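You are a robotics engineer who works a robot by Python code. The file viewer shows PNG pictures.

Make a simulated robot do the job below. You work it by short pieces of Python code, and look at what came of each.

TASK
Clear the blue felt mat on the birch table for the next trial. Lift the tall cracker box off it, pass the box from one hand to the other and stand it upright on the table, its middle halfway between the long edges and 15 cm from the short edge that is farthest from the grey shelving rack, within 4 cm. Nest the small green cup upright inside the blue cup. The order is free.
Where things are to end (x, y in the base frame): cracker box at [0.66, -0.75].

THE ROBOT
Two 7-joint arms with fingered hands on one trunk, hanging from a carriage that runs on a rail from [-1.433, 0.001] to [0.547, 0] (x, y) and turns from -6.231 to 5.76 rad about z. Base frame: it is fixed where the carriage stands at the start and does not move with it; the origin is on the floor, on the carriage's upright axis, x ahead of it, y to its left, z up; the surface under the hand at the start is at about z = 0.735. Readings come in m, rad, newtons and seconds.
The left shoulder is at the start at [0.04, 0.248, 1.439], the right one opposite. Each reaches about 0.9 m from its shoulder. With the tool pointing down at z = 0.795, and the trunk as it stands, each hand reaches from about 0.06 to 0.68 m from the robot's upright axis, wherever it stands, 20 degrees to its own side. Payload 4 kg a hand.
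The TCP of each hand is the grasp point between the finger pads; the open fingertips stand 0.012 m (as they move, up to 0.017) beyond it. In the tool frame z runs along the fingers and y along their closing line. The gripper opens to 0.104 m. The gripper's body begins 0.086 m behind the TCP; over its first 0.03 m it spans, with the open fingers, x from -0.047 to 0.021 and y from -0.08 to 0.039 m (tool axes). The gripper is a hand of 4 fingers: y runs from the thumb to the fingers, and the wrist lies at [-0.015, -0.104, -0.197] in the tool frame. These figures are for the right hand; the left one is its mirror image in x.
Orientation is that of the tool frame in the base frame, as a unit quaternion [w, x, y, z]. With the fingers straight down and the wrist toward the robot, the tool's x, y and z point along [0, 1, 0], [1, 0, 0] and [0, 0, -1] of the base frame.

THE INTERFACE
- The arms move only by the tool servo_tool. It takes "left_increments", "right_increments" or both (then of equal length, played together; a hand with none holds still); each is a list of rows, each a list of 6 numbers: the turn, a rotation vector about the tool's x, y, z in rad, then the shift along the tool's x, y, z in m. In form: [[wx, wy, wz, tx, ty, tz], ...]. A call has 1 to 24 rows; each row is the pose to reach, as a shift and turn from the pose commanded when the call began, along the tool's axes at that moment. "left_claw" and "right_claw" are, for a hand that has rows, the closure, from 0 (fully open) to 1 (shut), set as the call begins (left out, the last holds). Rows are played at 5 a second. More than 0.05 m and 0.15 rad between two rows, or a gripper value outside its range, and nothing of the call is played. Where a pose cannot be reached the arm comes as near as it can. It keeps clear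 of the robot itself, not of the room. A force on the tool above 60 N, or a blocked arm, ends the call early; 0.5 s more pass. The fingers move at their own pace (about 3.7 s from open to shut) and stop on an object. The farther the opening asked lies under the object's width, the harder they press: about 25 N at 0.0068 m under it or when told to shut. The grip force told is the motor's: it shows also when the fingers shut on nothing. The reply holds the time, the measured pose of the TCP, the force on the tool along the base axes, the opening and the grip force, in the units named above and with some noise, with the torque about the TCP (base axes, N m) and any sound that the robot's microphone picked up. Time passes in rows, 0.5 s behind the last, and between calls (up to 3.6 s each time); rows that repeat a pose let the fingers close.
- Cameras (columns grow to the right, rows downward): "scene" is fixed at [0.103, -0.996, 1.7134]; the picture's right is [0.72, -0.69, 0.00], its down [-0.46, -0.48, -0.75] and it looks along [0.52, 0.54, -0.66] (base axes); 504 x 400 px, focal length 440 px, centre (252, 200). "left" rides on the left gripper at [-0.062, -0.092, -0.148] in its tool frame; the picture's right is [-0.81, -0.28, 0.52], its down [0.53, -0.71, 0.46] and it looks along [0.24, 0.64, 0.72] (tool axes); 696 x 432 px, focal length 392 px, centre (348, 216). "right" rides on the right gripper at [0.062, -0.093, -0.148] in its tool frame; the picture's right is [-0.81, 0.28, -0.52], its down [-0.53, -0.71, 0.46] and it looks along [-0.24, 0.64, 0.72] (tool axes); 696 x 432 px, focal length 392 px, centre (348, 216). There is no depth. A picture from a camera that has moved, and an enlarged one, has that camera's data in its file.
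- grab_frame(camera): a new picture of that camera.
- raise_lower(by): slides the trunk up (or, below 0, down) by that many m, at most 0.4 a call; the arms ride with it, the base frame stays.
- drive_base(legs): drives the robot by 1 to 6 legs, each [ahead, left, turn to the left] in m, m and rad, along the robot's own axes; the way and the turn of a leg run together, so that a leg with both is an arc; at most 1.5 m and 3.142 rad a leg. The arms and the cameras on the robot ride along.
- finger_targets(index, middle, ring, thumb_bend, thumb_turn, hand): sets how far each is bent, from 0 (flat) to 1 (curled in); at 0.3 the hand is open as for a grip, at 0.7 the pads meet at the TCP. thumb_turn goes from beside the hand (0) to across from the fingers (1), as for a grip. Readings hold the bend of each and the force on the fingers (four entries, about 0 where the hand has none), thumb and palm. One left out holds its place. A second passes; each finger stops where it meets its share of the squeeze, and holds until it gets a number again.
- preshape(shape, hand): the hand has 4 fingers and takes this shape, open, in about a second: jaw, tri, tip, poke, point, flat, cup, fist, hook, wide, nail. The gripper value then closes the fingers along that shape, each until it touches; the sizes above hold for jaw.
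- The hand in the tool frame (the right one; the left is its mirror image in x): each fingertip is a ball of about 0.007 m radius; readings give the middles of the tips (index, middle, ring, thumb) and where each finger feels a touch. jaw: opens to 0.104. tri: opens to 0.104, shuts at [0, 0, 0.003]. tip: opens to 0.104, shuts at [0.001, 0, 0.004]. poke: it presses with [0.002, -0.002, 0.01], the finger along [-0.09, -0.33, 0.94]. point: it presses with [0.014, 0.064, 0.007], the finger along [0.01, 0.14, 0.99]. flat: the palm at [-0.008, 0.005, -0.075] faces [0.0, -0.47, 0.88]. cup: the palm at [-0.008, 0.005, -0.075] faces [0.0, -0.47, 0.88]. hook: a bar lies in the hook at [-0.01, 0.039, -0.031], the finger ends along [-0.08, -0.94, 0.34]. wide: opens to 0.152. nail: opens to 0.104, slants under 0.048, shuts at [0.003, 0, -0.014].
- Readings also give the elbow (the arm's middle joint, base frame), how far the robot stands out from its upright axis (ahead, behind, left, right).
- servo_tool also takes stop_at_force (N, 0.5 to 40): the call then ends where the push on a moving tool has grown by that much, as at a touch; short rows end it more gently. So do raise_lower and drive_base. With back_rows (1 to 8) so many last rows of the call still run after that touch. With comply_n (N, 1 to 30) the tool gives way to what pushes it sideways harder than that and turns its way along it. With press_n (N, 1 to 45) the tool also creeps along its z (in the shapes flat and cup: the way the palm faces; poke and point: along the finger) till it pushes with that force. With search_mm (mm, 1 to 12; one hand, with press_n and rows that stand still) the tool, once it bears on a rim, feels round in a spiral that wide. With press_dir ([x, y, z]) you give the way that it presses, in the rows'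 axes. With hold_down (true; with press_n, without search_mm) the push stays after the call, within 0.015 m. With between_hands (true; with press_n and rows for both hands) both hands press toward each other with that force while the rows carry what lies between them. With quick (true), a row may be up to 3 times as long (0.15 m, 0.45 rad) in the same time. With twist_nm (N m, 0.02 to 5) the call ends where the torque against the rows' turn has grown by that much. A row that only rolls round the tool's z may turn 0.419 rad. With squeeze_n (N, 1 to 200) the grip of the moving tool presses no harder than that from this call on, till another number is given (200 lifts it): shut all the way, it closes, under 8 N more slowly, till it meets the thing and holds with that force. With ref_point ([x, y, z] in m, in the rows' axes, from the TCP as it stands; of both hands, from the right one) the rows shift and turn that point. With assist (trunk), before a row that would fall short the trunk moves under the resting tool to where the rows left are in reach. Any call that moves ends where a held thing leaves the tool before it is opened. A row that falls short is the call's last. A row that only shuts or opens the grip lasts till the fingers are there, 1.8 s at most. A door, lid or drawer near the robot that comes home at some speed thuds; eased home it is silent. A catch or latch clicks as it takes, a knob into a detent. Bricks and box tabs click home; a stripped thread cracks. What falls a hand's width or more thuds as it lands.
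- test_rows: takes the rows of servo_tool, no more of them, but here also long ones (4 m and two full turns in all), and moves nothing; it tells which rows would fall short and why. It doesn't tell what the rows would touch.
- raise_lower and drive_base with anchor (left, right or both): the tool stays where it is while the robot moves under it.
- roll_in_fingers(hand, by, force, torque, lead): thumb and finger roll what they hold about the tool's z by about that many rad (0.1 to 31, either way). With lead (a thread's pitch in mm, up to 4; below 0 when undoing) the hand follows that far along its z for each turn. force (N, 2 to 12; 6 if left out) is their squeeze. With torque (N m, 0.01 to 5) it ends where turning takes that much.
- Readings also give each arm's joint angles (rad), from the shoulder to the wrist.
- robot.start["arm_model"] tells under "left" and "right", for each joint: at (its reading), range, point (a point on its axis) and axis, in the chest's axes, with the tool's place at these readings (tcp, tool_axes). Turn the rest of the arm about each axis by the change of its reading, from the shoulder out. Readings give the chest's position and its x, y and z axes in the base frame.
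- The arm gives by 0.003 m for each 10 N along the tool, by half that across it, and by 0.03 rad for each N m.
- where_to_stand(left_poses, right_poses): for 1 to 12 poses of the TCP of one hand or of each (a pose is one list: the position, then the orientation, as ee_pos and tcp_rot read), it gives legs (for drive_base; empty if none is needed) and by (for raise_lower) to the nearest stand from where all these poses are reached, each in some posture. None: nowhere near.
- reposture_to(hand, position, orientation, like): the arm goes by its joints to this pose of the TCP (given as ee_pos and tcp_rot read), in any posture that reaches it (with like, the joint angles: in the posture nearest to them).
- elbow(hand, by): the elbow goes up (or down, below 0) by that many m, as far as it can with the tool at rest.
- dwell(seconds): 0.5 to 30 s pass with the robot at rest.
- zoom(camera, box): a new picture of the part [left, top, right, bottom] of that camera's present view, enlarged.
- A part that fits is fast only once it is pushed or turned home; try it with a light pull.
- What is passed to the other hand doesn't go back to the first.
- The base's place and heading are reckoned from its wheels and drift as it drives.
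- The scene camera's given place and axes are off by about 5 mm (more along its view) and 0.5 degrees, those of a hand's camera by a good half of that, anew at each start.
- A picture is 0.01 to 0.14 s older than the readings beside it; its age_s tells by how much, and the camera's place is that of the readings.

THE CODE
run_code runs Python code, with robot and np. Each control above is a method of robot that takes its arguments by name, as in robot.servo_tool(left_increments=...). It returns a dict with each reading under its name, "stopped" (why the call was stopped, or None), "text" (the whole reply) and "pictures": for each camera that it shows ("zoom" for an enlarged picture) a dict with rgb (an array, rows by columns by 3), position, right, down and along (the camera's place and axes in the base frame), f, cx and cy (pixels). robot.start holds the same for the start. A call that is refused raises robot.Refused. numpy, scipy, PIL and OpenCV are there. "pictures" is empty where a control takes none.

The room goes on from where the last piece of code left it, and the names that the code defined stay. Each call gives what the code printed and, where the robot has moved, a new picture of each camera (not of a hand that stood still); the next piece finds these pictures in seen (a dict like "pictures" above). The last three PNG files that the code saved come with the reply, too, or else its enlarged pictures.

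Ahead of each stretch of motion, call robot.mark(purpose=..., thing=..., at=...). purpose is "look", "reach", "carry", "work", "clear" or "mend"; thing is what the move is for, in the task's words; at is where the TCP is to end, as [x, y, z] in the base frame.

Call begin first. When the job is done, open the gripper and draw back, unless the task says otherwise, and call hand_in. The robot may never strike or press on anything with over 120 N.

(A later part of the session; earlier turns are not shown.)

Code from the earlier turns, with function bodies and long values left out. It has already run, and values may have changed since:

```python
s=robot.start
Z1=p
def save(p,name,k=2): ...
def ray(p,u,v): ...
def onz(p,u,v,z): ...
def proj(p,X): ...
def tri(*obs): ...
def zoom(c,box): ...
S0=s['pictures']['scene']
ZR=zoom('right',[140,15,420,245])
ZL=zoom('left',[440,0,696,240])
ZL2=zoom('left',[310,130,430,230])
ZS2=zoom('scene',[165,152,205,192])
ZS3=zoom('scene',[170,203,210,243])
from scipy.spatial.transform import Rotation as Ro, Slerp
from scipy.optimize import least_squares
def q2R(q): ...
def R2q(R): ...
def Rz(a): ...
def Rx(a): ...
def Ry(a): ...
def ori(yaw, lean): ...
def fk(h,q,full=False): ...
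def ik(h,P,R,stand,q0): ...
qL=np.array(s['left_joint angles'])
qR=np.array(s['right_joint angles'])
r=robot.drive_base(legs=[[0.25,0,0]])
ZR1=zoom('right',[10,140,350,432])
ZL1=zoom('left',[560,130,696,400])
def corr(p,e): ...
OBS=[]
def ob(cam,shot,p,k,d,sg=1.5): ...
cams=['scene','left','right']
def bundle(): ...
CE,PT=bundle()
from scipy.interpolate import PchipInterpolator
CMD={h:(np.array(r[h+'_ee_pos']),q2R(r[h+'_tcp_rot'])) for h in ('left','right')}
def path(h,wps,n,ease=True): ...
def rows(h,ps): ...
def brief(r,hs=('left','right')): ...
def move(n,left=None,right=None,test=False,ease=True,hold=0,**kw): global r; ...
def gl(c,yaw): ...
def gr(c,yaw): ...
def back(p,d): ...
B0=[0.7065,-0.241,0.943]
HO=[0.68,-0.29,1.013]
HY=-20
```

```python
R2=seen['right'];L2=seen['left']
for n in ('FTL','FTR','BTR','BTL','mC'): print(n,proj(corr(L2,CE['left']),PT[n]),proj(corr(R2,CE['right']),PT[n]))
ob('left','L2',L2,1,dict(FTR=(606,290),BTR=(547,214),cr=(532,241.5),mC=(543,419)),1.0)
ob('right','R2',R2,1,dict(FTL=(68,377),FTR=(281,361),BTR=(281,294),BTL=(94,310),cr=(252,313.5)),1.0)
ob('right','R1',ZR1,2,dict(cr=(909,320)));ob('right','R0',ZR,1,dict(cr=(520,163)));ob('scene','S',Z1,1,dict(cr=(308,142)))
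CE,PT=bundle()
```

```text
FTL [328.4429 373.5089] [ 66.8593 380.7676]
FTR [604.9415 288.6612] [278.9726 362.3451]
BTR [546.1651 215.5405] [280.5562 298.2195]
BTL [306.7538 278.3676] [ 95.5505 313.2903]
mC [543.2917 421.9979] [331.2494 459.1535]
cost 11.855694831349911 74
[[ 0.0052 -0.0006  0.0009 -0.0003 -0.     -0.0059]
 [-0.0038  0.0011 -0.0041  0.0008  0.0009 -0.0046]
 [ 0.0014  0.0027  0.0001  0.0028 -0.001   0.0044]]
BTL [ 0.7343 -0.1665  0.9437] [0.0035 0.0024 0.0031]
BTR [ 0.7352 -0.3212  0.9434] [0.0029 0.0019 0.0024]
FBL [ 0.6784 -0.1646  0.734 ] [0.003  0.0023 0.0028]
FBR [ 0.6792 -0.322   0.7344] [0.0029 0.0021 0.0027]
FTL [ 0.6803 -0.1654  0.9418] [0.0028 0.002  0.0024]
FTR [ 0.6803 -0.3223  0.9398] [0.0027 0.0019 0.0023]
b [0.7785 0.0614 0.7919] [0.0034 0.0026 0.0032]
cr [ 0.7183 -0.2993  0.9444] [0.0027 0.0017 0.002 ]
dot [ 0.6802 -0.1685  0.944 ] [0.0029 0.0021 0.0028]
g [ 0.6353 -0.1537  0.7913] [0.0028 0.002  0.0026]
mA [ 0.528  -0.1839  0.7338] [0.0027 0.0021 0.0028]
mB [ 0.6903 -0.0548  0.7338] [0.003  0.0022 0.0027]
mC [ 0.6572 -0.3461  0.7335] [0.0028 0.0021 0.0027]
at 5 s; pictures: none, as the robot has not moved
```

```python
B0=[0.707,-0.2435,0.943]
robot.mark(purpose='reach',thing='cracker box',at=list(map(float,gl(B0,0)[0])))
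move(6,left=[gl(B0,0)],left_claw=0.25)
if not r['stopped'] and np.linalg.norm(r['left_ft_force'])<4:
    move(1,left=[gl(B0,0)],left_claw=1.0,squeeze_n=22)
```

```text
t 6.7 stopped None ["left joints allow a turn about the tool's z of: [1.745, -0.349]"]
left ('ee_pos', [0.7065, -0.2219, 0.9116]) ('tcp_rot', [0.183, 0.684, 0.682, -0.183]) ('ft_force', [-0.6, -0.1, 0.5]) ('moment', [0.03, -0.01, -0.01]) ('gripper_width', 0.0798) ('grasp_force', 0.2) ('finger forces', [0.0, 0.0, 0.0, 0.1, 0.0, 0.0]) ('fingertips', [[-0.0061, 0.0458, 0.0047], [0.0111, 0.0463, 0.0037], [0.0271, 0.0477, -0.0004], [0.0002, -0.0474, 0.0031]]) ('joint angles', [0.506, -0.063, -1.283, 1.166, -0.12, -0.775, 1.635])
  err [-0.0005 -0.0004 -0.0014] [ 0.     -0.0007 -0.0027]
   left joints allow a turn about the tool's z of [1.745, -0.349]
t 8.7 stopped None ["left joints allow a turn about the tool's z of: [1.745, -0.349]"]
left ('ee_pos', [0.7064, -0.2221, 0.9113]) ('tcp_rot', [0.183, 0.685, 0.681, -0.183]) ('ft_force', [-0.1, 0.0, -0.1]) ('moment', [-0.01, -0.05, -0.08]) ('gripper_width', 0.0504) ('grasp_force', 22.7) ('finger forces', [11.7, 7.2, 3.2, 0.0, 21.7, 0.1]) ('fingertips', [[-0.004, 0.0313, 0.0041], [0.0109, 0.0328, 0.0034], [0.0273, 0.0321, -0.0009], [0.0, -0.0358, 0.0028]]) ('joint angles', [0.506, -0.063, -1.283, 1.164, -0.12, -0.773, 1.632])
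  err [-0.0006 -0.0006 -0.0017] [ 0.     -0.0015 -0.0055]
   left_mean force [0.41, 0.03, 0.09]
   left_touch [[-0.0052, 0.0274, 0.0046], [0.0111, 0.0267, 0.0046], [0.0278, 0.0274, 0.0002], [-0.0002, -0.0318, 0.0031]]
   left joints allow a turn about the tool's z of [1.745, -0.349]
at 9 s; pictures: scene, left
```

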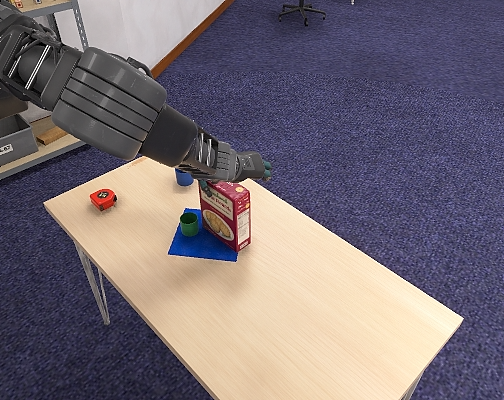

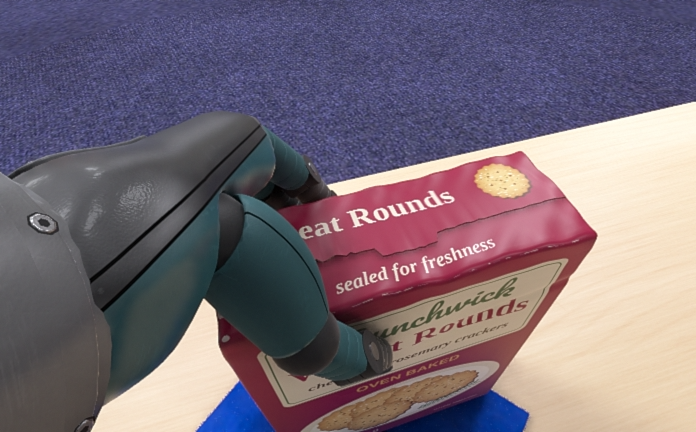

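```python
L3=seen['left']
robot.mark(purpose='carry',thing='cracker box',at=list(map(float,gl(HO,HY)[0])))
move(10,left=[gl([0.707,-0.2455,0.978],0),gl(HO,HY)])
R3=robot.grab_frame(camera='right')['pictures']['right'];save(R3,'a.png',1)
```

```text
t 11.1 stopped None ["left joints allow a turn about the tool's z of: [1.396, -0.698]"]
left ('ee_pos', [0.6876, -0.2694, 0.9811]) ('tcp_rot', [0.151, 0.791, 0.554, -0.212]) ('ft_force', [-0.3, -1.2, -3.7]) ('moment', [0.07, -0.07, 0.0]) ('gripper_width', 0.049) ('grasp_force', 22.1) ('finger forces', [11.2, 7.2, 3.8, 0.1, 22.3, 0.1]) ('fingertips', [[-0.004, 0.0313, 0.0041], [0.0124, 0.0324, 0.004], [0.0273, 0.0321, -0.0009], [0.0002, -0.0369, 0.0039]]) ('joint angles', [0.778, -0.054, -1.477, 1.248, 0.354, -0.717, 1.361])
  err [ 0.0001 -0.0001 -0.0019] [-0.0041 -0.0027  0.0013]
   left_touch [[-0.0051, 0.0281, 0.004], [0.0107, 0.0272, 0.0029], [0.0281, 0.0266, -0.0001], [0.0006, -0.0318, 0.0029]]
   left joints allow a turn about the tool's z of [1.396, -0.698]
at 11 s; pictures: scene, left, a.png
```

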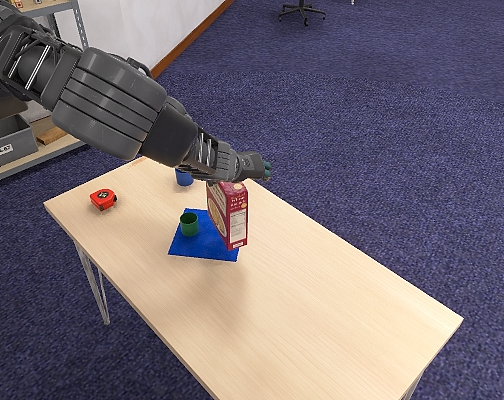

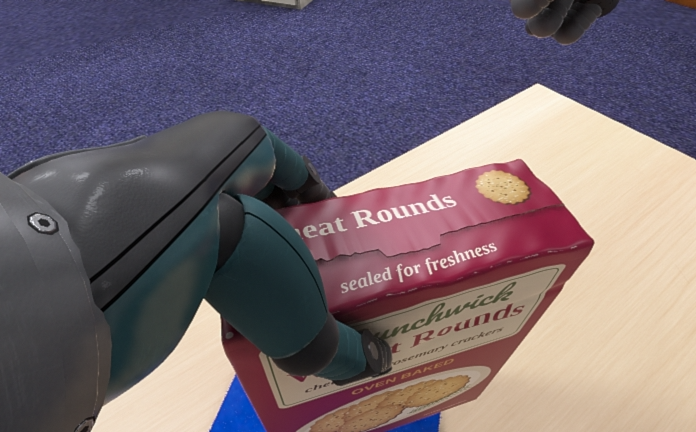

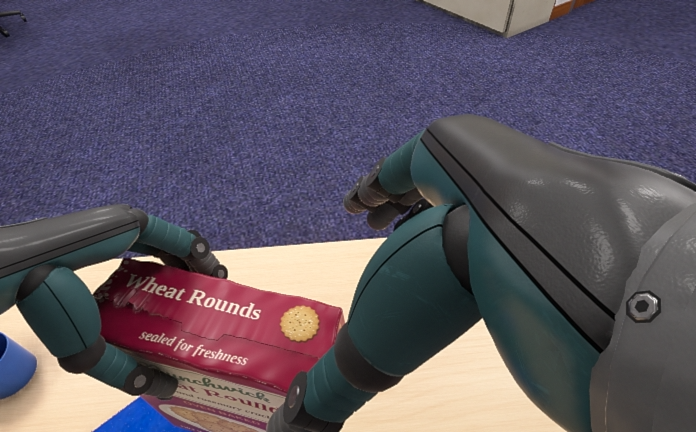

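```python
L4=seen['left']
BM={n:PT[n]-np.array(B0) for n in ('FTL','FTR','BTR','BTL','FBR','FBL','cr','dot')}
def boxfit(obs,c0,yaw):
    def f(x):
        R=Rz(yaw)@Ro.from_rotvec(x[:3]).as_matrix()
        return np.concatenate([proj(corr(p,CE[c]),x[3:]+R@BM[n])-uv for c,p,d in obs for n,uv in d.items()])
    q=least_squares(f,np.r_[0,0,0,c0]);print('rot deg',np.degrees(q.x[:3]),'top',q.x[3:],'res',np.round(q.fun,1));return q.x
boxfit([('left',L3,dict(FTR=(596,234),BTR=(522,151),cr=(502,181),dot=(225,338)))],B0,0)
boxfit([('left',L4,dict(FTR=(593,242),BTR=(521,158),cr=(502,187),dot=(228,335))),('right',R3,dict(BTR=(341,307),cr=(300,323.5),BTL=(126,258)))],HO,HY)
print('corner',onz(corr(L4,CE['left']),537,84,0.7317))
move(8,right=[gr(HO,HY)],test=True)
Z=zoom('scene',[160,150,290,270]);save(Z,'a.png',2)
```

```text
rot deg [-0.1652  0.9445  0.7018] top [ 0.7073 -0.2433  0.944 ] res [ 0.8  0.7 -0.4 -0.2 -0.7 -0.3  0.2 -0.2]
rot deg [2.8687 0.0571 1.3459] top [ 0.6778 -0.2914  1.0129] res [ 0.2 -0.1 -0.7 -0.8 -0.8 -1.1 -2.   1.4  3.2  2.1  1.8  0.5  0.  -0.6]
corner [ 0.9557 -0.8972  0.7317]
every row is in reach
right fingertips at the last pose, as now bent (base frame): [[0.728, -0.328, 0.985], [0.725, -0.34, 0.974], [0.719, -0.356, 0.968], [0.616, -0.293, 0.982]]
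at 11 s; pictures: scene, a.png
```

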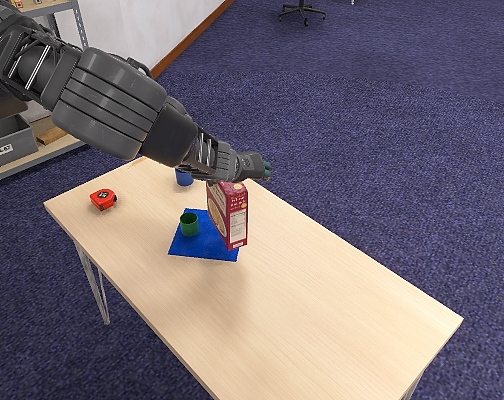

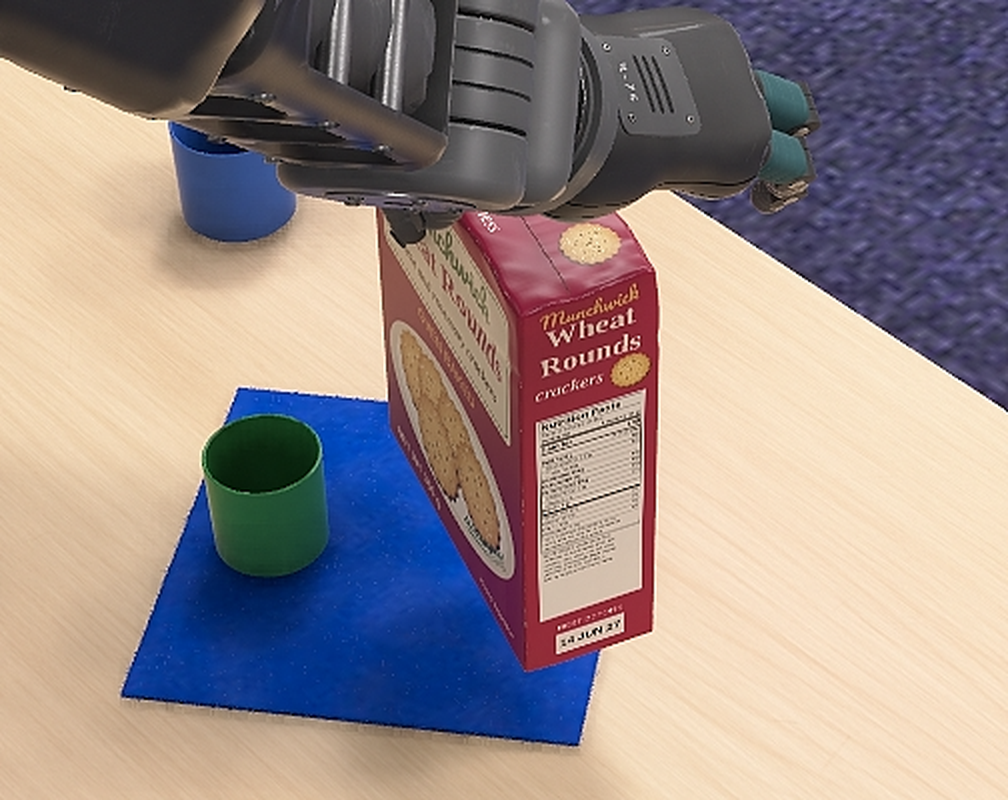

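```python
G=(np.array([0.679,-0.2917,1.0115])+Rz(-19)@[0,-0.022,-0.03],ori(-19,-35))
robot.mark(purpose='reach',thing='cracker box',at=list(map(float,G[0])))
move(8,right=[G],right_claw=0.25)
if not r['stopped'] and np.linalg.norm(r['right_ft_force'])<4 and np.linalg.norm(np.array(r['right_ee_pos'])-G[0])<0.005:
    move(1,right=[G],right_claw=1.0,squeeze_n=26)
    brief(r,('left',))
```

```text
t 13.2 stopped None ["right joints allow a turn about the tool's z of: [2.269, -0.175]"]
right ('ee_pos', [0.6724, -0.3125, 0.9829]) ('tcp_rot', [-0.175, 0.776, 0.555, 0.244]) ('ft_force', [-0.3, 0.0, -0.2]) ('moment', [0.01, 0.03, 0.0]) ('gripper_width', 0.0757) ('grasp_force', 0.1) ('finger forces', [0.0, 0.0, 0.0, 0.0, 0.1, 0.1]) ('fingertips', [[0.0063, 0.0454, 0.0037], [-0.0114, 0.0457, 0.0046], [-0.0269, 0.0468, -0.0001], [-0.0002, -0.0469, 0.003]]) ('joint angles', [0.316, 1.414, -1.183, 2.005, -0.34, -0.347, 2.449])
  err [0.0006 0.     0.0014] [-0.0007  0.0011  0.0028]
   right joints allow a turn about the tool's z of [2.269, -0.175]
t 15.1 stopped None ["right joints allow a turn about the tool's z of: [2.269, -0.175]"]
right ('ee_pos', [0.6717, -0.3124, 0.981]) ('tcp_rot', [-0.175, 0.775, 0.556, 0.245]) ('ft_force', [0.8, 0.7, 0.3]) ('moment', [0.01, -0.06, 0.08]) ('gripper_width', 0.0476) ('grasp_force', 25.0) ('finger forces', [13.9, 8.1, 3.7, 0.1, 25.4, 0.1]) ('fingertips', [[0.0044, 0.0295, 0.0043], [-0.0106, 0.0313, 0.0041], [-0.0285, 0.0314, 0.0001], [-0.0001, -0.0371, 0.0026]]) ('joint angles', [0.314, 1.412, -1.183, 2.004, -0.346, -0.347, 2.45])
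  err [-0.0001  0.0001 -0.0005] [ 0.0002 -0.0013  0.0051]
   right_mean force [0.19, -0.17, 0.13]
   right_touch [[0.0055, 0.027, 0.0038], [-0.0112, 0.0269, 0.0046], [-0.0277, 0.0264, 0.0004], [0.0001, -0.0332, 0.0033]]
   right joints allow a turn about the tool's z of [2.269, -0.175]
t 15.1 stopped None ["right joints allow a turn about the tool's z of: [2.269, -0.175]"]
left ('ee_pos', [0.6875, -0.2695, 0.9812]) ('tcp_rot', [0.149, 0.791, 0.554, -0.212]) ('ft_force', [-0.9, 0.4, -3.5]) ('moment', [0.09, 0.01, -0.11]) ('gripper_width', 0.0479) ('grasp_force', 22.0) ('finger forces', [11.0, 6.6, 3.2, 0.1, 21.4, 0.0]) ('fingertips', [[-0.0061, 0.0312, 0.0042], [0.0108, 0.0311, 0.0039], [0.0273, 0.0321, -0.0009], [-0.0002, -0.0376, 0.0026]]) ('joint angles', [0.78, -0.054, -1.477, 1.248, 0.36, -0.716, 1.358])
  err [-0.     -0.0002 -0.0018] [-0.0009 -0.0005  0.0005]
   left_mean force [-0.38, -0.09, -4.13]
   left_touch [[-0.0063, 0.0265, 0.0043], [0.0111, 0.0275, 0.0038], [0.0278, 0.0277, 0.0005], [0.0012, -0.0317, 0.0032]]
at 15 s; pictures: scene, right
```

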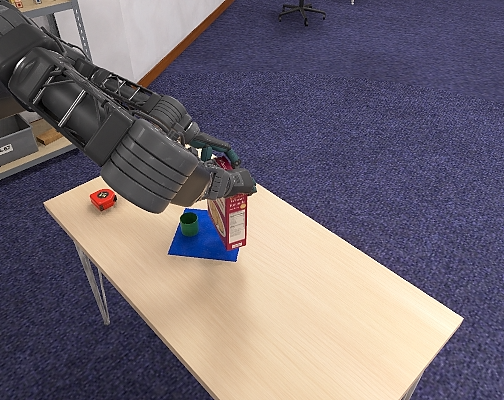

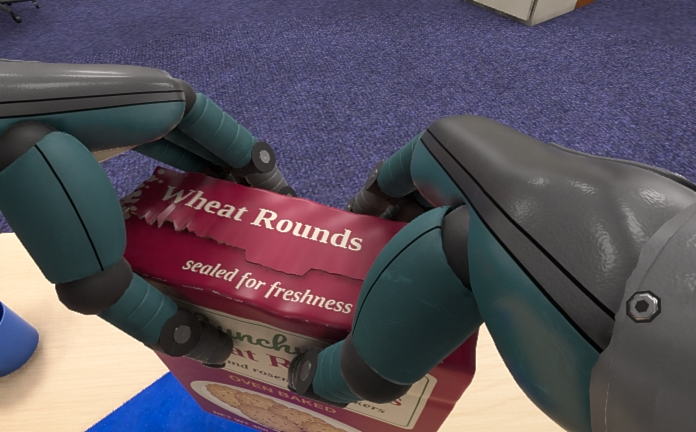

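```python
R4=seen['right']
W=(CMD['left'][0]+Rz(-19.5)@[0,0.10,0.015],CMD['left'][1])
robot.mark(purpose='clear',thing='cracker box',at=list(map(float,W[0])))
move(1,left=[CMD['left']],left_claw=0.18)
brief(r,('right',))
if r['left_gripper_width']>0.07: move(6,left=[W])
brief(r,('right',))
R5=robot.grab_frame(camera='right')['pictures']['right'];save(R5,'a.png',1)
```

```text
t 16.5 stopped None ["left joints allow a turn about the tool's z of: [1.396, -0.698]"]
left ('ee_pos', [0.6869, -0.2694, 0.9822]) ('tcp_rot', [0.149, 0.791, 0.554, -0.212]) ('ft_force', [-0.3, 0.5, 0.0]) ('moment', [0.01, -0.02, 0.01]) ('gripper_width', 0.087) ('grasp_force', 0.1) ('finger forces', [0.0, 0.0, 0.1, 0.1, 0.0, 0.1]) ('fingertips', [[-0.0064, 0.0488, 0.0041], [0.0113, 0.0499, 0.0038], [0.0278, 0.0504, -0.0001], [0.0004, -0.0514, 0.0026]]) ('joint angles', [0.78, -0.052, -1.475, 1.25, 0.361, -0.717, 1.356])
  err [-0.0006 -0.0001 -0.0008] [-0.0009 -0.0005  0.0005]
   left_mean force [0.05, -0.24, -1.1]
   left joints allow a turn about the tool's z of [1.396, -0.698]
t 16.5 stopped None ["left joints allow a turn about the tool's z of: [1.396, -0.698]"]
right ('ee_pos', [0.6737, -0.3127, 0.9809]) ('tcp_rot', [-0.174, 0.776, 0.555, 0.243]) ('ft_force', [0.4, 0.4, -0.9]) ('moment', [-0.1, -0.02, -0.02]) ('gripper_width', 0.0465) ('grasp_force', 25.5) ('finger forces', [13.7, 7.9, 4.2, 0.1, 25.7, 0.1]) ('fingertips', [[0.0044, 0.0295, 0.0043], [-0.0117, 0.0307, 0.004], [-0.0279, 0.03, 0.0005], [0.0, -0.0373, 0.0038]]) ('joint angles', [0.316, 1.41, -1.185, 2.004, -0.34, -0.353, 2.445])
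  err [ 0.0019 -0.0002 -0.0006] [-0.0034  0.0015  0.0026]
   right_mean force [0.03, 0.41, -0.01]
   right_touch [[0.005, 0.0265, 0.0037], [-0.012, 0.0258, 0.0046], [-0.0282, 0.0257, 0.0001], [0.0001, -0.0334, 0.003]]
t 18.2 stopped None ["left joints allow a turn about the tool's z of: [0.524, -1.745]"]
left ('ee_pos', [0.7205, -0.1738, 0.9987]) ('tcp_rot', [0.149, 0.791, 0.554, -0.212]) ('ft_force', [0.4, -0.9, 0.0]) ('moment', [0.01, 0.02, -0.02]) ('gripper_width', 0.0869) ('grasp_force', 0.0) ('finger forces', [0.0, 0.0, 0.0, 0.0, 0.0, 0.0]) ('fingertips', [[-0.0064, 0.0488, 0.0041], [0.0113, 0.0499, 0.0038], [0.0278, 0.0504, -0.0001], [0.0004, -0.0514, 0.0026]]) ('joint angles', [0.833, 0.216, -1.452, 1.47, 0.499, -0.698, 1.269])
  err [-0.0004  0.0013  0.0007] [-0.0009 -0.0005  0.0005]
   left joints allow a turn about the tool's z of [0.524, -1.745]
t 18.2 stopped None ["left joints allow a turn about the tool's z of: [0.524, -1.745]"]
right ('ee_pos', [0.6736, -0.3128, 0.9809]) ('tcp_rot', [-0.174, 0.776, 0.555, 0.243]) ('ft_force', [-0.4, 0.9, -0.1]) ('moment', [-0.08, 0.02, -0.01]) ('gripper_width', 0.0464) ('grasp_force', 25.3) ('finger forces', [12.3, 7.6, 4.8, 0.0, 24.9, 0.0]) ('fingertips', [[0.0061, 0.0283, 0.0041], [-0.0107, 0.0305, 0.0041], [-0.0268, 0.0311, -0.0008], [-0.0019, -0.0385, 0.0032]]) ('joint angles', [0.314, 1.408, -1.185, 2.002, -0.342, -0.351, 2.447])
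  err [ 0.0018 -0.0003 -0.0006] [-0.0034  0.0015  0.0026]
   right_touch [[0.0059, 0.0248, 0.0033], [-0.0112, 0.0261, 0.0043], [-0.027, 0.026, -0.0001], [-0.0022, -0.0341, 0.003]]
at 18 s; pictures: scene, left, a.png
```

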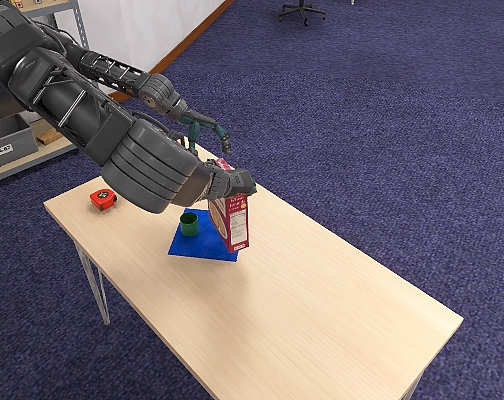

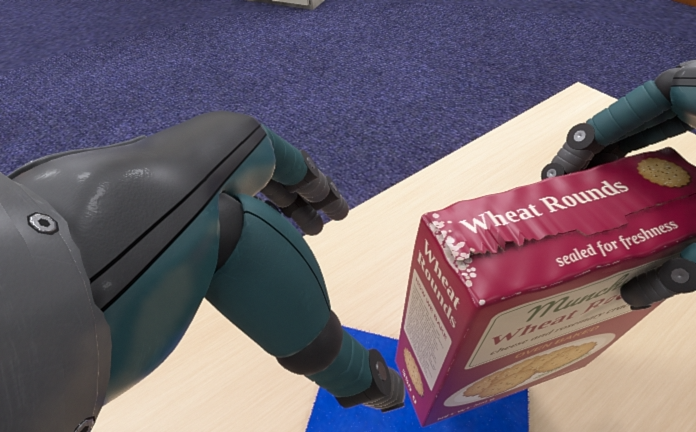

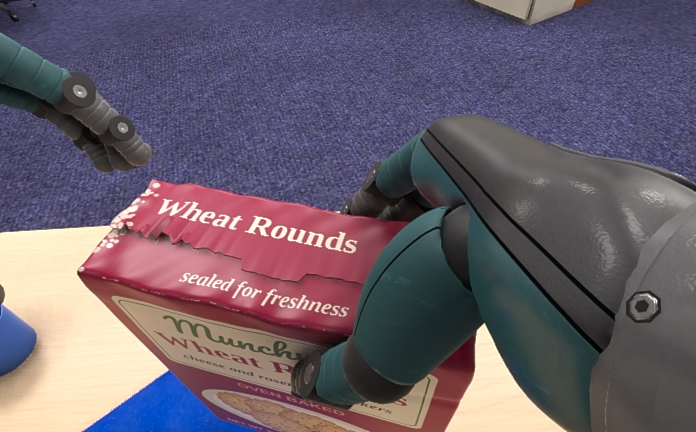

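```python
L5=seen['left']
Z=zoom('scene',[170,150,300,270]);save(Z,'a.png',2)
BM['BBL']=np.array([0.0285,0.079,-0.209]);BM['BBR']=np.array([0.0285,-0.0785,-0.209])
x=boxfit([('left',L5,dict(cr=(663,173),dot=(482,302),BTL=(423,215),FBL=(422,426),BBL=(396,361))),('right',R5,dict(dot=(82,268),BTL=(153,180)))],HO,HY)
for n in ('FBR','BBR','FBL'): print(n,2*proj(corr(Z,CE['scene']),x[3:]+Rz(HY)@Ro.from_rotvec(x[:3]).as_matrix()@BM[n]))
```

```text
rot deg [-0.4248 -1.3494  1.854 ] top [ 0.6756 -0.2888  1.0099] res [ 1.  -2.3 -0.6  3.2 -0.8 -1.3 -0.7  1.4 -1.1  0.3  0.3  1.   2.1 -1.6]
FBR [477.9206 685.7002]
BBR [599.5939 641.4128]
FBL [338.9831 455.6577]
at 18 s; pictures: a.png
```

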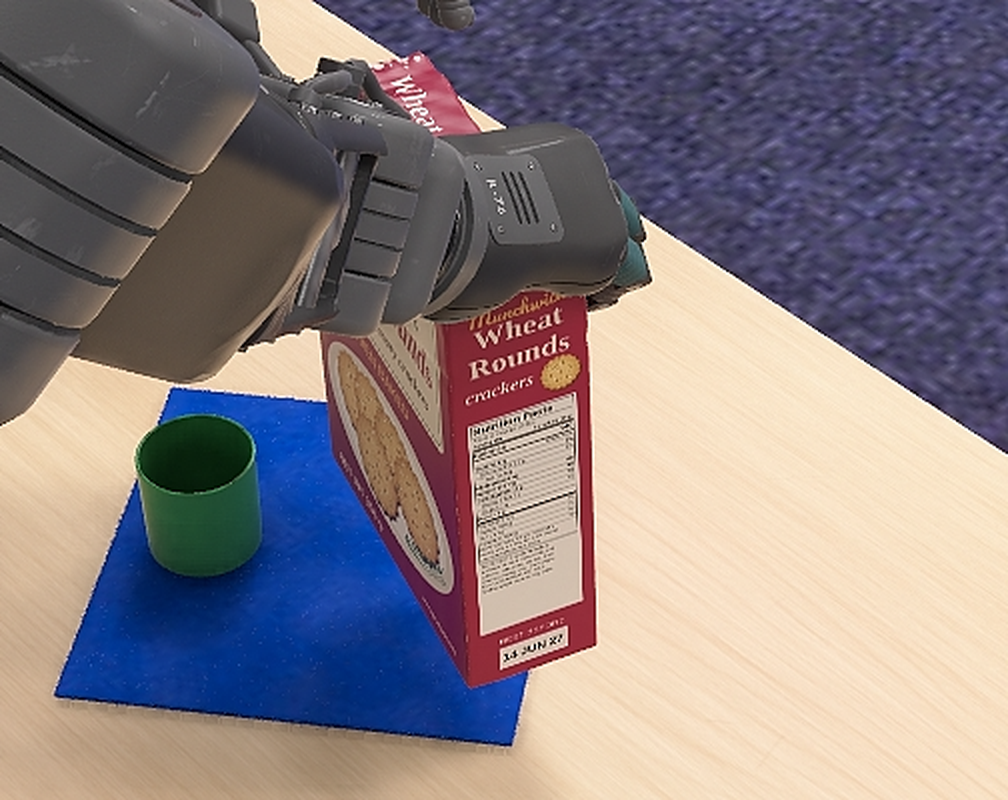

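```python
x=boxfit([('left',L5,dict(cr=(663,173),dot=(482,302),BTL=(423,215),FBL=(422,426),BBL=(396,361))),('right',R5,dict(dot=(82,268),BTL=(153,180))),('scene',Z,dict(FBR=(235,344),BBR=(298,322.5),FBL=(165.5,228)))],HO,HY)
def inhand(x,yaw):
    Rb=Rz(yaw)@Ro.from_rotvec(x[:3]).as_matrix()
    return Rb.T@(np.array(r['right_ee_pos'])-x[3:]),Rb.T@q2R(r['right_tcp_rot'])
IH=inhand(x,HY);print(IH)
def bp(c,yaw): return (np.array(c)+Rz(yaw)@IH[0],Rz(yaw)@IH[1])
TZ=0.7317
way=[bp([0.658,-0.749,TZ+0.209+0.025],-90)]
move(18,right=way,test=True)
q=np.array(r['right_joint angles'])
for P,R in path('right',way,18)[::2]:
    o=ik('right',P,R,(0.25,0,1.439),q);q=o[0];print(P,o)
```

```text
rot deg [-0.3461 -0.9618  1.5928] top [ 0.6754 -0.2887  1.0098] res [ 1.6 -1.4 -0.8  2.9 -0.7 -1.3 -0.5  3.2 -0.7  1.8  0.   0.5  2.6 -1.4
  1.6 -0.7 -0.4 -0.8  2.5 -0.2]
(array([ 0.0054, -0.0232, -0.0291]), array([[ 0.0161,  0.9998, -0.0095],
       [ 0.8176, -0.0077,  0.5757],
       [ 0.5755, -0.0171, -0.8176]]))
every row is in reach
right fingertips at the last pose, as now bent (base frame): [[0.642, -0.783, 0.937], [0.628, -0.784, 0.927], [0.613, -0.785, 0.921], [0.635, -0.716, 0.934]]
[ 0.6709 -0.3237  0.9804] (array([-0.36,  1.28, -0.42,  2.  , -0.02, -0.32,  1.98]), np.float64(0.0), array([ 0.28, -0.56,  1.33]))
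[ 0.6679 -0.3596  0.9767] (array([-0.61,  1.12, -0.09,  1.98,  0.22, -0.34,  1.65]), np.float64(0.0), array([ 0.23, -0.54,  1.3 ]))
[ 0.6637 -0.4096  0.9716] (array([-0.6 ,  0.58,  0.27,  1.94,  0.71, -0.57,  0.76]), np.float64(0.0), array([ 0.16, -0.43,  1.2 ]))
[ 0.6587 -0.4692  0.9656] (array([-0.5 ,  0.31,  0.47,  1.88,  0.72, -0.71,  0.54]), np.float64(0.0), array([ 0.17, -0.36,  1.16]))
[ 0.6533 -0.5335  0.959 ] (array([-0.43,  0.26,  0.58,  1.79,  0.65, -0.72,  0.59]), np.float64(0.0), array([ 0.19, -0.35,  1.15]))
[ 0.6479 -0.5977  0.9525] (array([-0.36,  0.27,  0.66,  1.68,  0.55, -0.7 ,  0.7 ]), np.float64(0.0), array([ 0.21, -0.35,  1.14]))
[ 0.6429 -0.6573  0.9464] (array([-0.28,  0.3 ,  0.71,  1.56,  0.44, -0.69,  0.82]), np.float64(0.0), array([ 0.23, -0.36,  1.14]))
[ 0.6387 -0.7074  0.9414] (array([-0.19,  0.33,  0.75,  1.44,  0.34, -0.68,  0.92]), np.float64(0.0), array([ 0.25, -0.37,  1.14]))
[ 0.6357 -0.7433  0.9377] (array([-0.12,  0.36,  0.78,  1.33,  0.26, -0.67,  1.  ]), np.float64(0.0), array([ 0.27, -0.38,  1.14]))
at 18 s; pictures: scene
```

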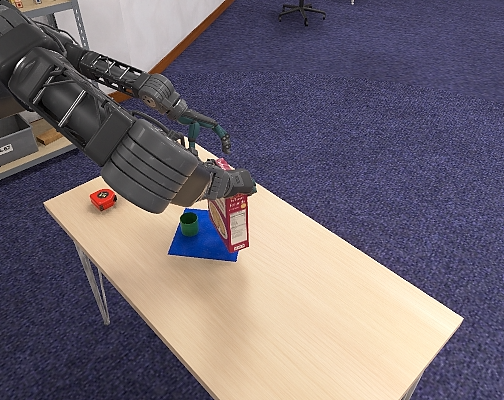

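```python
robot.mark(purpose='carry',thing='cracker box',at=list(map(float,bp([0.658,-0.749,TZ+0.209],-90)[0])))
move(17,right=way)
Z=zoom('scene',[270,200,430,370]);save(Z,'a.png',2)
ZL6=zoom('left',[440,0,696,220]);save(ZL6,'b.png',2)
```

```text
t 23.4 stopped None ["right joints allow a turn about the tool's z of: [1.92, -1.571]"]
right ('ee_pos', [0.6347, -0.7546, 0.9377]) ('tcp_rot', [-0.004, 0.954, -0.006, 0.301]) ('ft_force', [0.2, -0.3, -0.6]) ('moment', [-0.04, 0.06, 0.0]) ('gripper_width', 0.0459) ('grasp_force', 25.3) ('finger forces', [13.3, 7.8, 4.4, 0.1, 25.3, 0.1]) ('fingertips', [[0.0055, 0.0302, 0.004], [-0.0107, 0.0305, 0.0041], [-0.0275, 0.0306, 0.0004], [0.0, -0.0377, 0.0033]]) ('joint angles', [-0.497, 1.187, -0.096, 1.299, 0.098, -0.494, 2.55])
  err [-0.0001 -0.0002  0.0011] [-0.0058  0.0022 -0.0013]
   right_touch [[0.0057, 0.0263, 0.0046], [-0.0112, 0.0257, 0.0046], [-0.0282, 0.025, 0.0006], [-0.0003, -0.0335, 0.003]]
   right joints allow a turn about the tool's z of [1.92, -1.571]
at 23 s; pictures: scene, right, a.png, b.png
```

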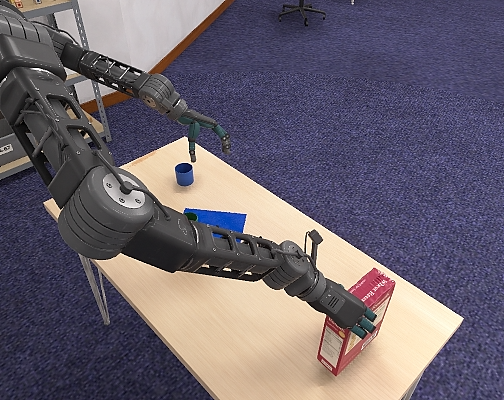

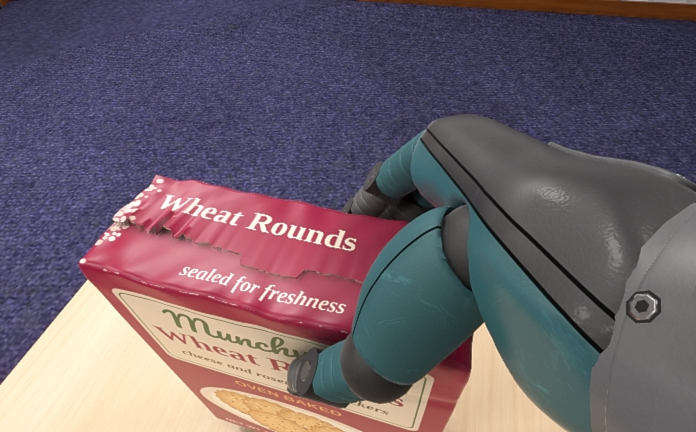

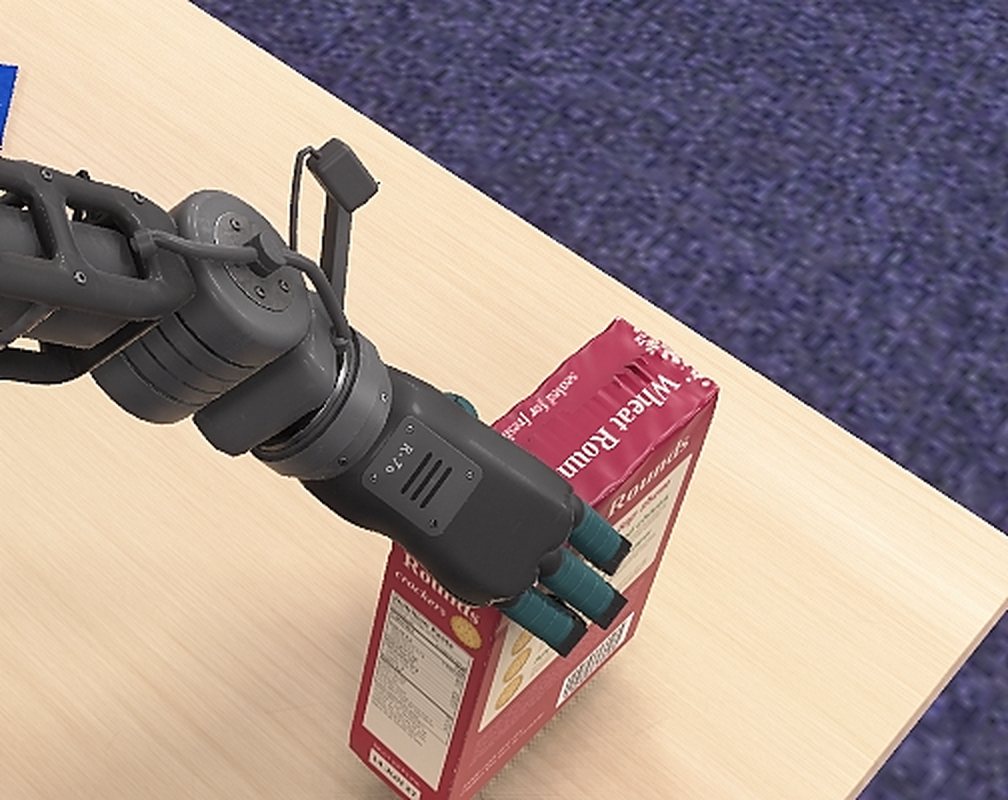

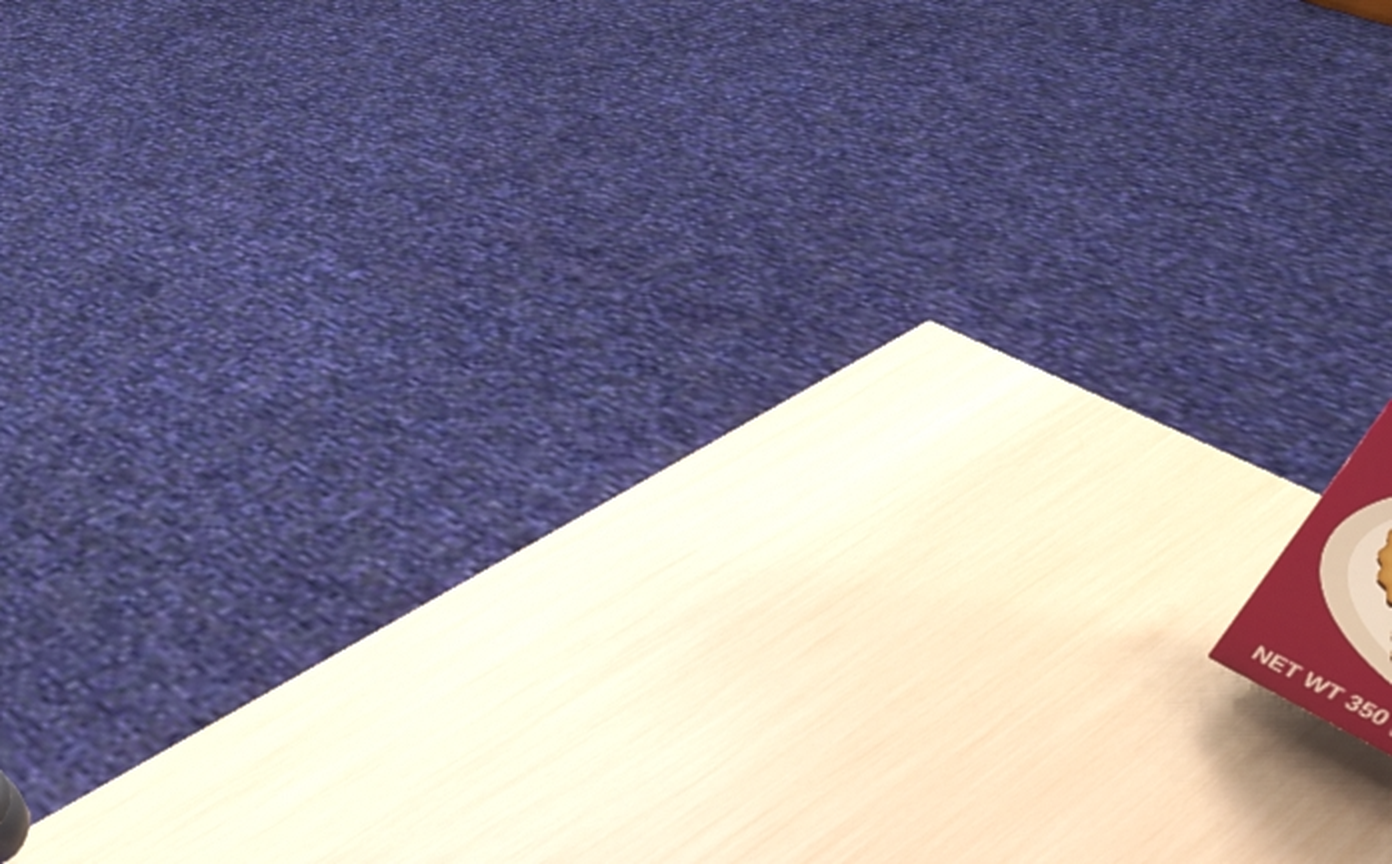

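```python
R6=seen['right'];S6=seen['scene']
x=boxfit([('left',ZL6,dict(FBL=(604.5,328))),('right',R6,dict(dot=(83,261),BTL=(157,175))),('scene',Z,dict(FBR=(175,373),dot=(310.5,162),BTL=(360,193))),('scene',S6,dict(BBR=(335,376)))],[0.658,-0.749,0.965],-90)
```

```text
rot deg [-0.089   1.673  -0.6322] top [ 0.6585 -0.7523  0.968 ] res [ 0.4  1.1  0.4  0.7  2.5  1.   1.2 -0.9  0.7 -4.5  1.8 -1.8  1.6 -0.7]
at 23 s; pictures: none, as the robot has not moved
```

```python
x[:3]*=0.8
IH=inhand(x,-90)
def play(h,ps,**kw):
    global r
    r=robot.servo_tool(**{h+'_increments':rows(h,ps)},**kw)
    CMD[h]=ps[-1] if not r['stopped'] else (np.array(r[h+'_ee_pos']),q2R(r[h+'_tcp_rot']))
    brief(r,(h,))
ps=path('right',[bp([0.658,-0.750,TZ+0.209+0.005],-90)],5,ease=False)+[bp([0.658,-0.750,TZ+0.209+d],-90) for d in np.arange(0.0035,-0.0101,-0.0015)]
play('right',ps,stop_at_force=3.5)
```

```text
t 26.2 stopped stopped in row 12 (right hand): the force on the tool changed by as much as was asked; the commanded pose now lies on the row's line, as far along as the tool got ["right joints allow a turn about the tool's z of: [1.745, -1.396]", "stopped in row 12 (right hand): the force on the tool changed by as much as was asked; the commanded pose now lies on the row's line, as far along as the tool got"]
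right ('ee_pos', [0.6361, -0.7542, 0.9105]) ('tcp_rot', [0.004, 0.953, 0.002, 0.302]) ('ft_force', [0.2, -0.3, 0.2]) ('moment', [0.03, 0.08, 0.06]) ('gripper_width', 0.0459) ('grasp_force', 24.8) ('finger forces', [13.9, 7.7, 4.3, 0.1, 25.2, 0.0]) ('fingertips', [[0.0055, 0.0302, 0.004], [-0.0107, 0.0305, 0.0041], [-0.0275, 0.0306, 0.0004], [0.0, -0.0377, 0.0033]]) ('joint angles', [-0.398, 1.087, -0.129, 1.218, 0.002, -0.466, 2.512])
  err [0. 0. 0.] [0. 0. 0.]
   right_touch [[0.0063, 0.0259, 0.0038], [-0.0106, 0.0252, 0.0038], [-0.0283, 0.0242, 0.0004], [-0.0004, -0.0337, 0.003]]
   right joints allow a turn about the tool's z of [1.745, -1.396]
at 26 s; pictures: scene, right
```

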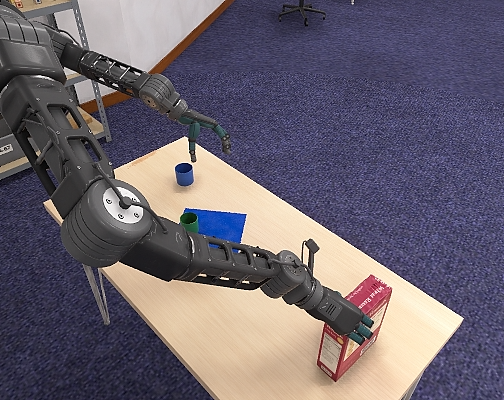

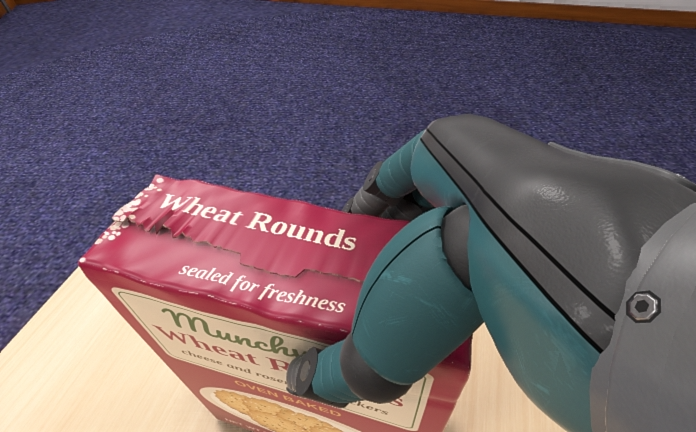

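```python
Z=zoom('scene',[295,300,405,395]);save(Z,'a.png',2)
ZL6=zoom('left',[610,130,696,220]);save(ZL6,'b.png',1)
```

```text
at 26 s; pictures: a.png, b.png
```

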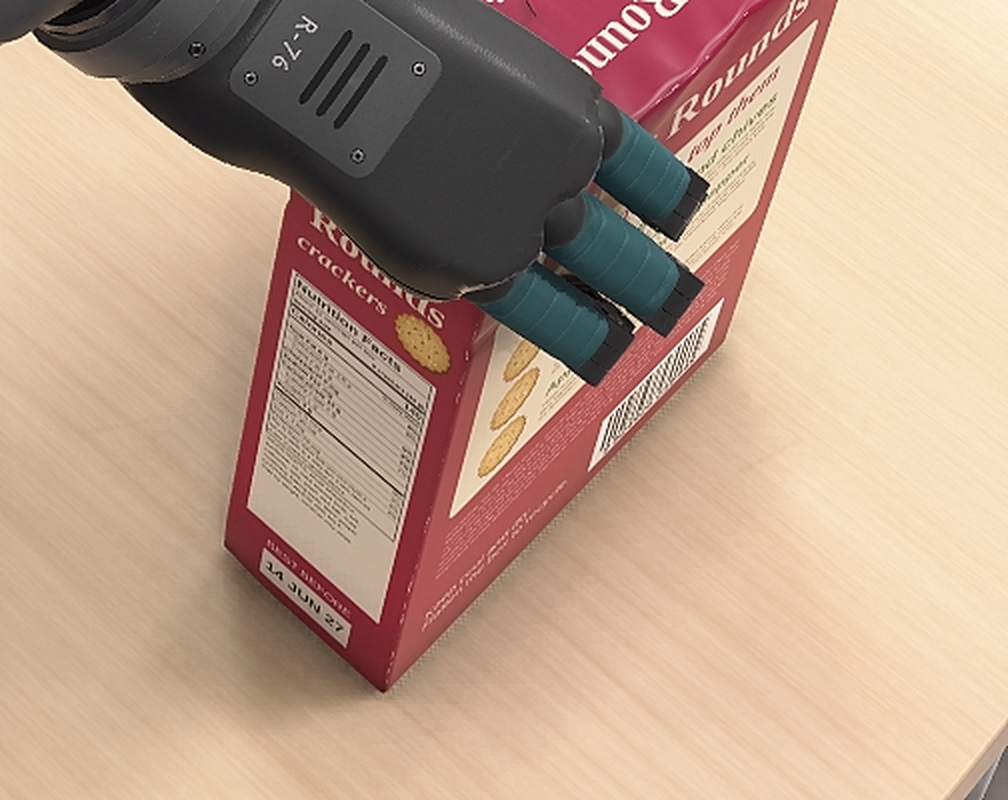

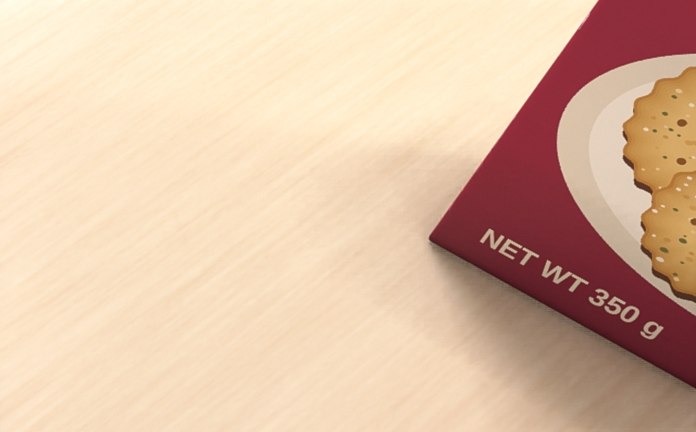

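```python
P,R=CMD['right'];W=(P+[-0.12,0,0.075],R)
robot.mark(purpose='clear',thing='cracker box',at=list(map(float,W[0])))
move(1,right=[CMD['right']],right_claw=0.1)
if r['right_gripper_width']>0.075: move(8,right=[W],right_claw=0.0)
Z=zoom('scene',[295,255,420,395]);save(Z,'a.png',2)
```

```text
t 28.1 stopped None ["right joints allow a turn about the tool's z of: [1.745, -1.396]"]
right ('ee_pos', [0.6345, -0.7524, 0.9106]) ('tcp_rot', [0.003, 0.953, 0.002, 0.302]) ('ft_force', [-0.1, -0.2, 0.5]) ('moment', [-0.02, 0.05, 0.01]) ('gripper_width', 0.0924) ('grasp_force', 0.0) ('finger forces', [0.0, 0.1, 0.0, 0.1, 0.0, 0.0]) ('fingertips', [[0.0057, 0.0543, 0.0041], [-0.0114, 0.0541, 0.0045], [-0.0281, 0.0534, 0.0002], [0.0006, -0.0546, 0.003]]) ('joint angles', [-0.396, 1.08, -0.127, 1.215, -0.005, -0.464, 2.513])
  err [-0.0016  0.0018  0.0001] [0.0019 0.     0.0006]
   right_mean force [0.03, -0.28, 0.26]
   right joints allow a turn about the tool's z of [1.745, -1.396]
t 30.4 stopped None ["right joints allow a turn about the tool's z of: [2.618, -2.443]"]
right ('ee_pos', [0.5145, -0.7532, 0.9864]) ('tcp_rot', [0.003, 0.953, 0.002, 0.302]) ('ft_force', [0.1, -1.1, 0.7]) ('moment', [-0.01, 0.0, -0.01]) ('gripper_width', 0.1002) ('grasp_force', 0.0) ('finger forces', [0.0, 0.1, 0.0, 0.0, 0.0, 0.0]) ('fingertips', [[0.0056, 0.059, 0.0031], [-0.0113, 0.0588, 0.004], [-0.0283, 0.0585, 0.0005], [-0.0004, -0.0593, 0.0013]]) ('joint angles', [-1.084, 0.846, 0.621, 1.63, 0.155, -0.461, 2.173])
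  err [-0.0016  0.001   0.0009] [0.0019 0.     0.0006]
   right joints allow a turn about the tool's z of [2.618, -2.443]
at 30 s; pictures: scene, right, a.png
```

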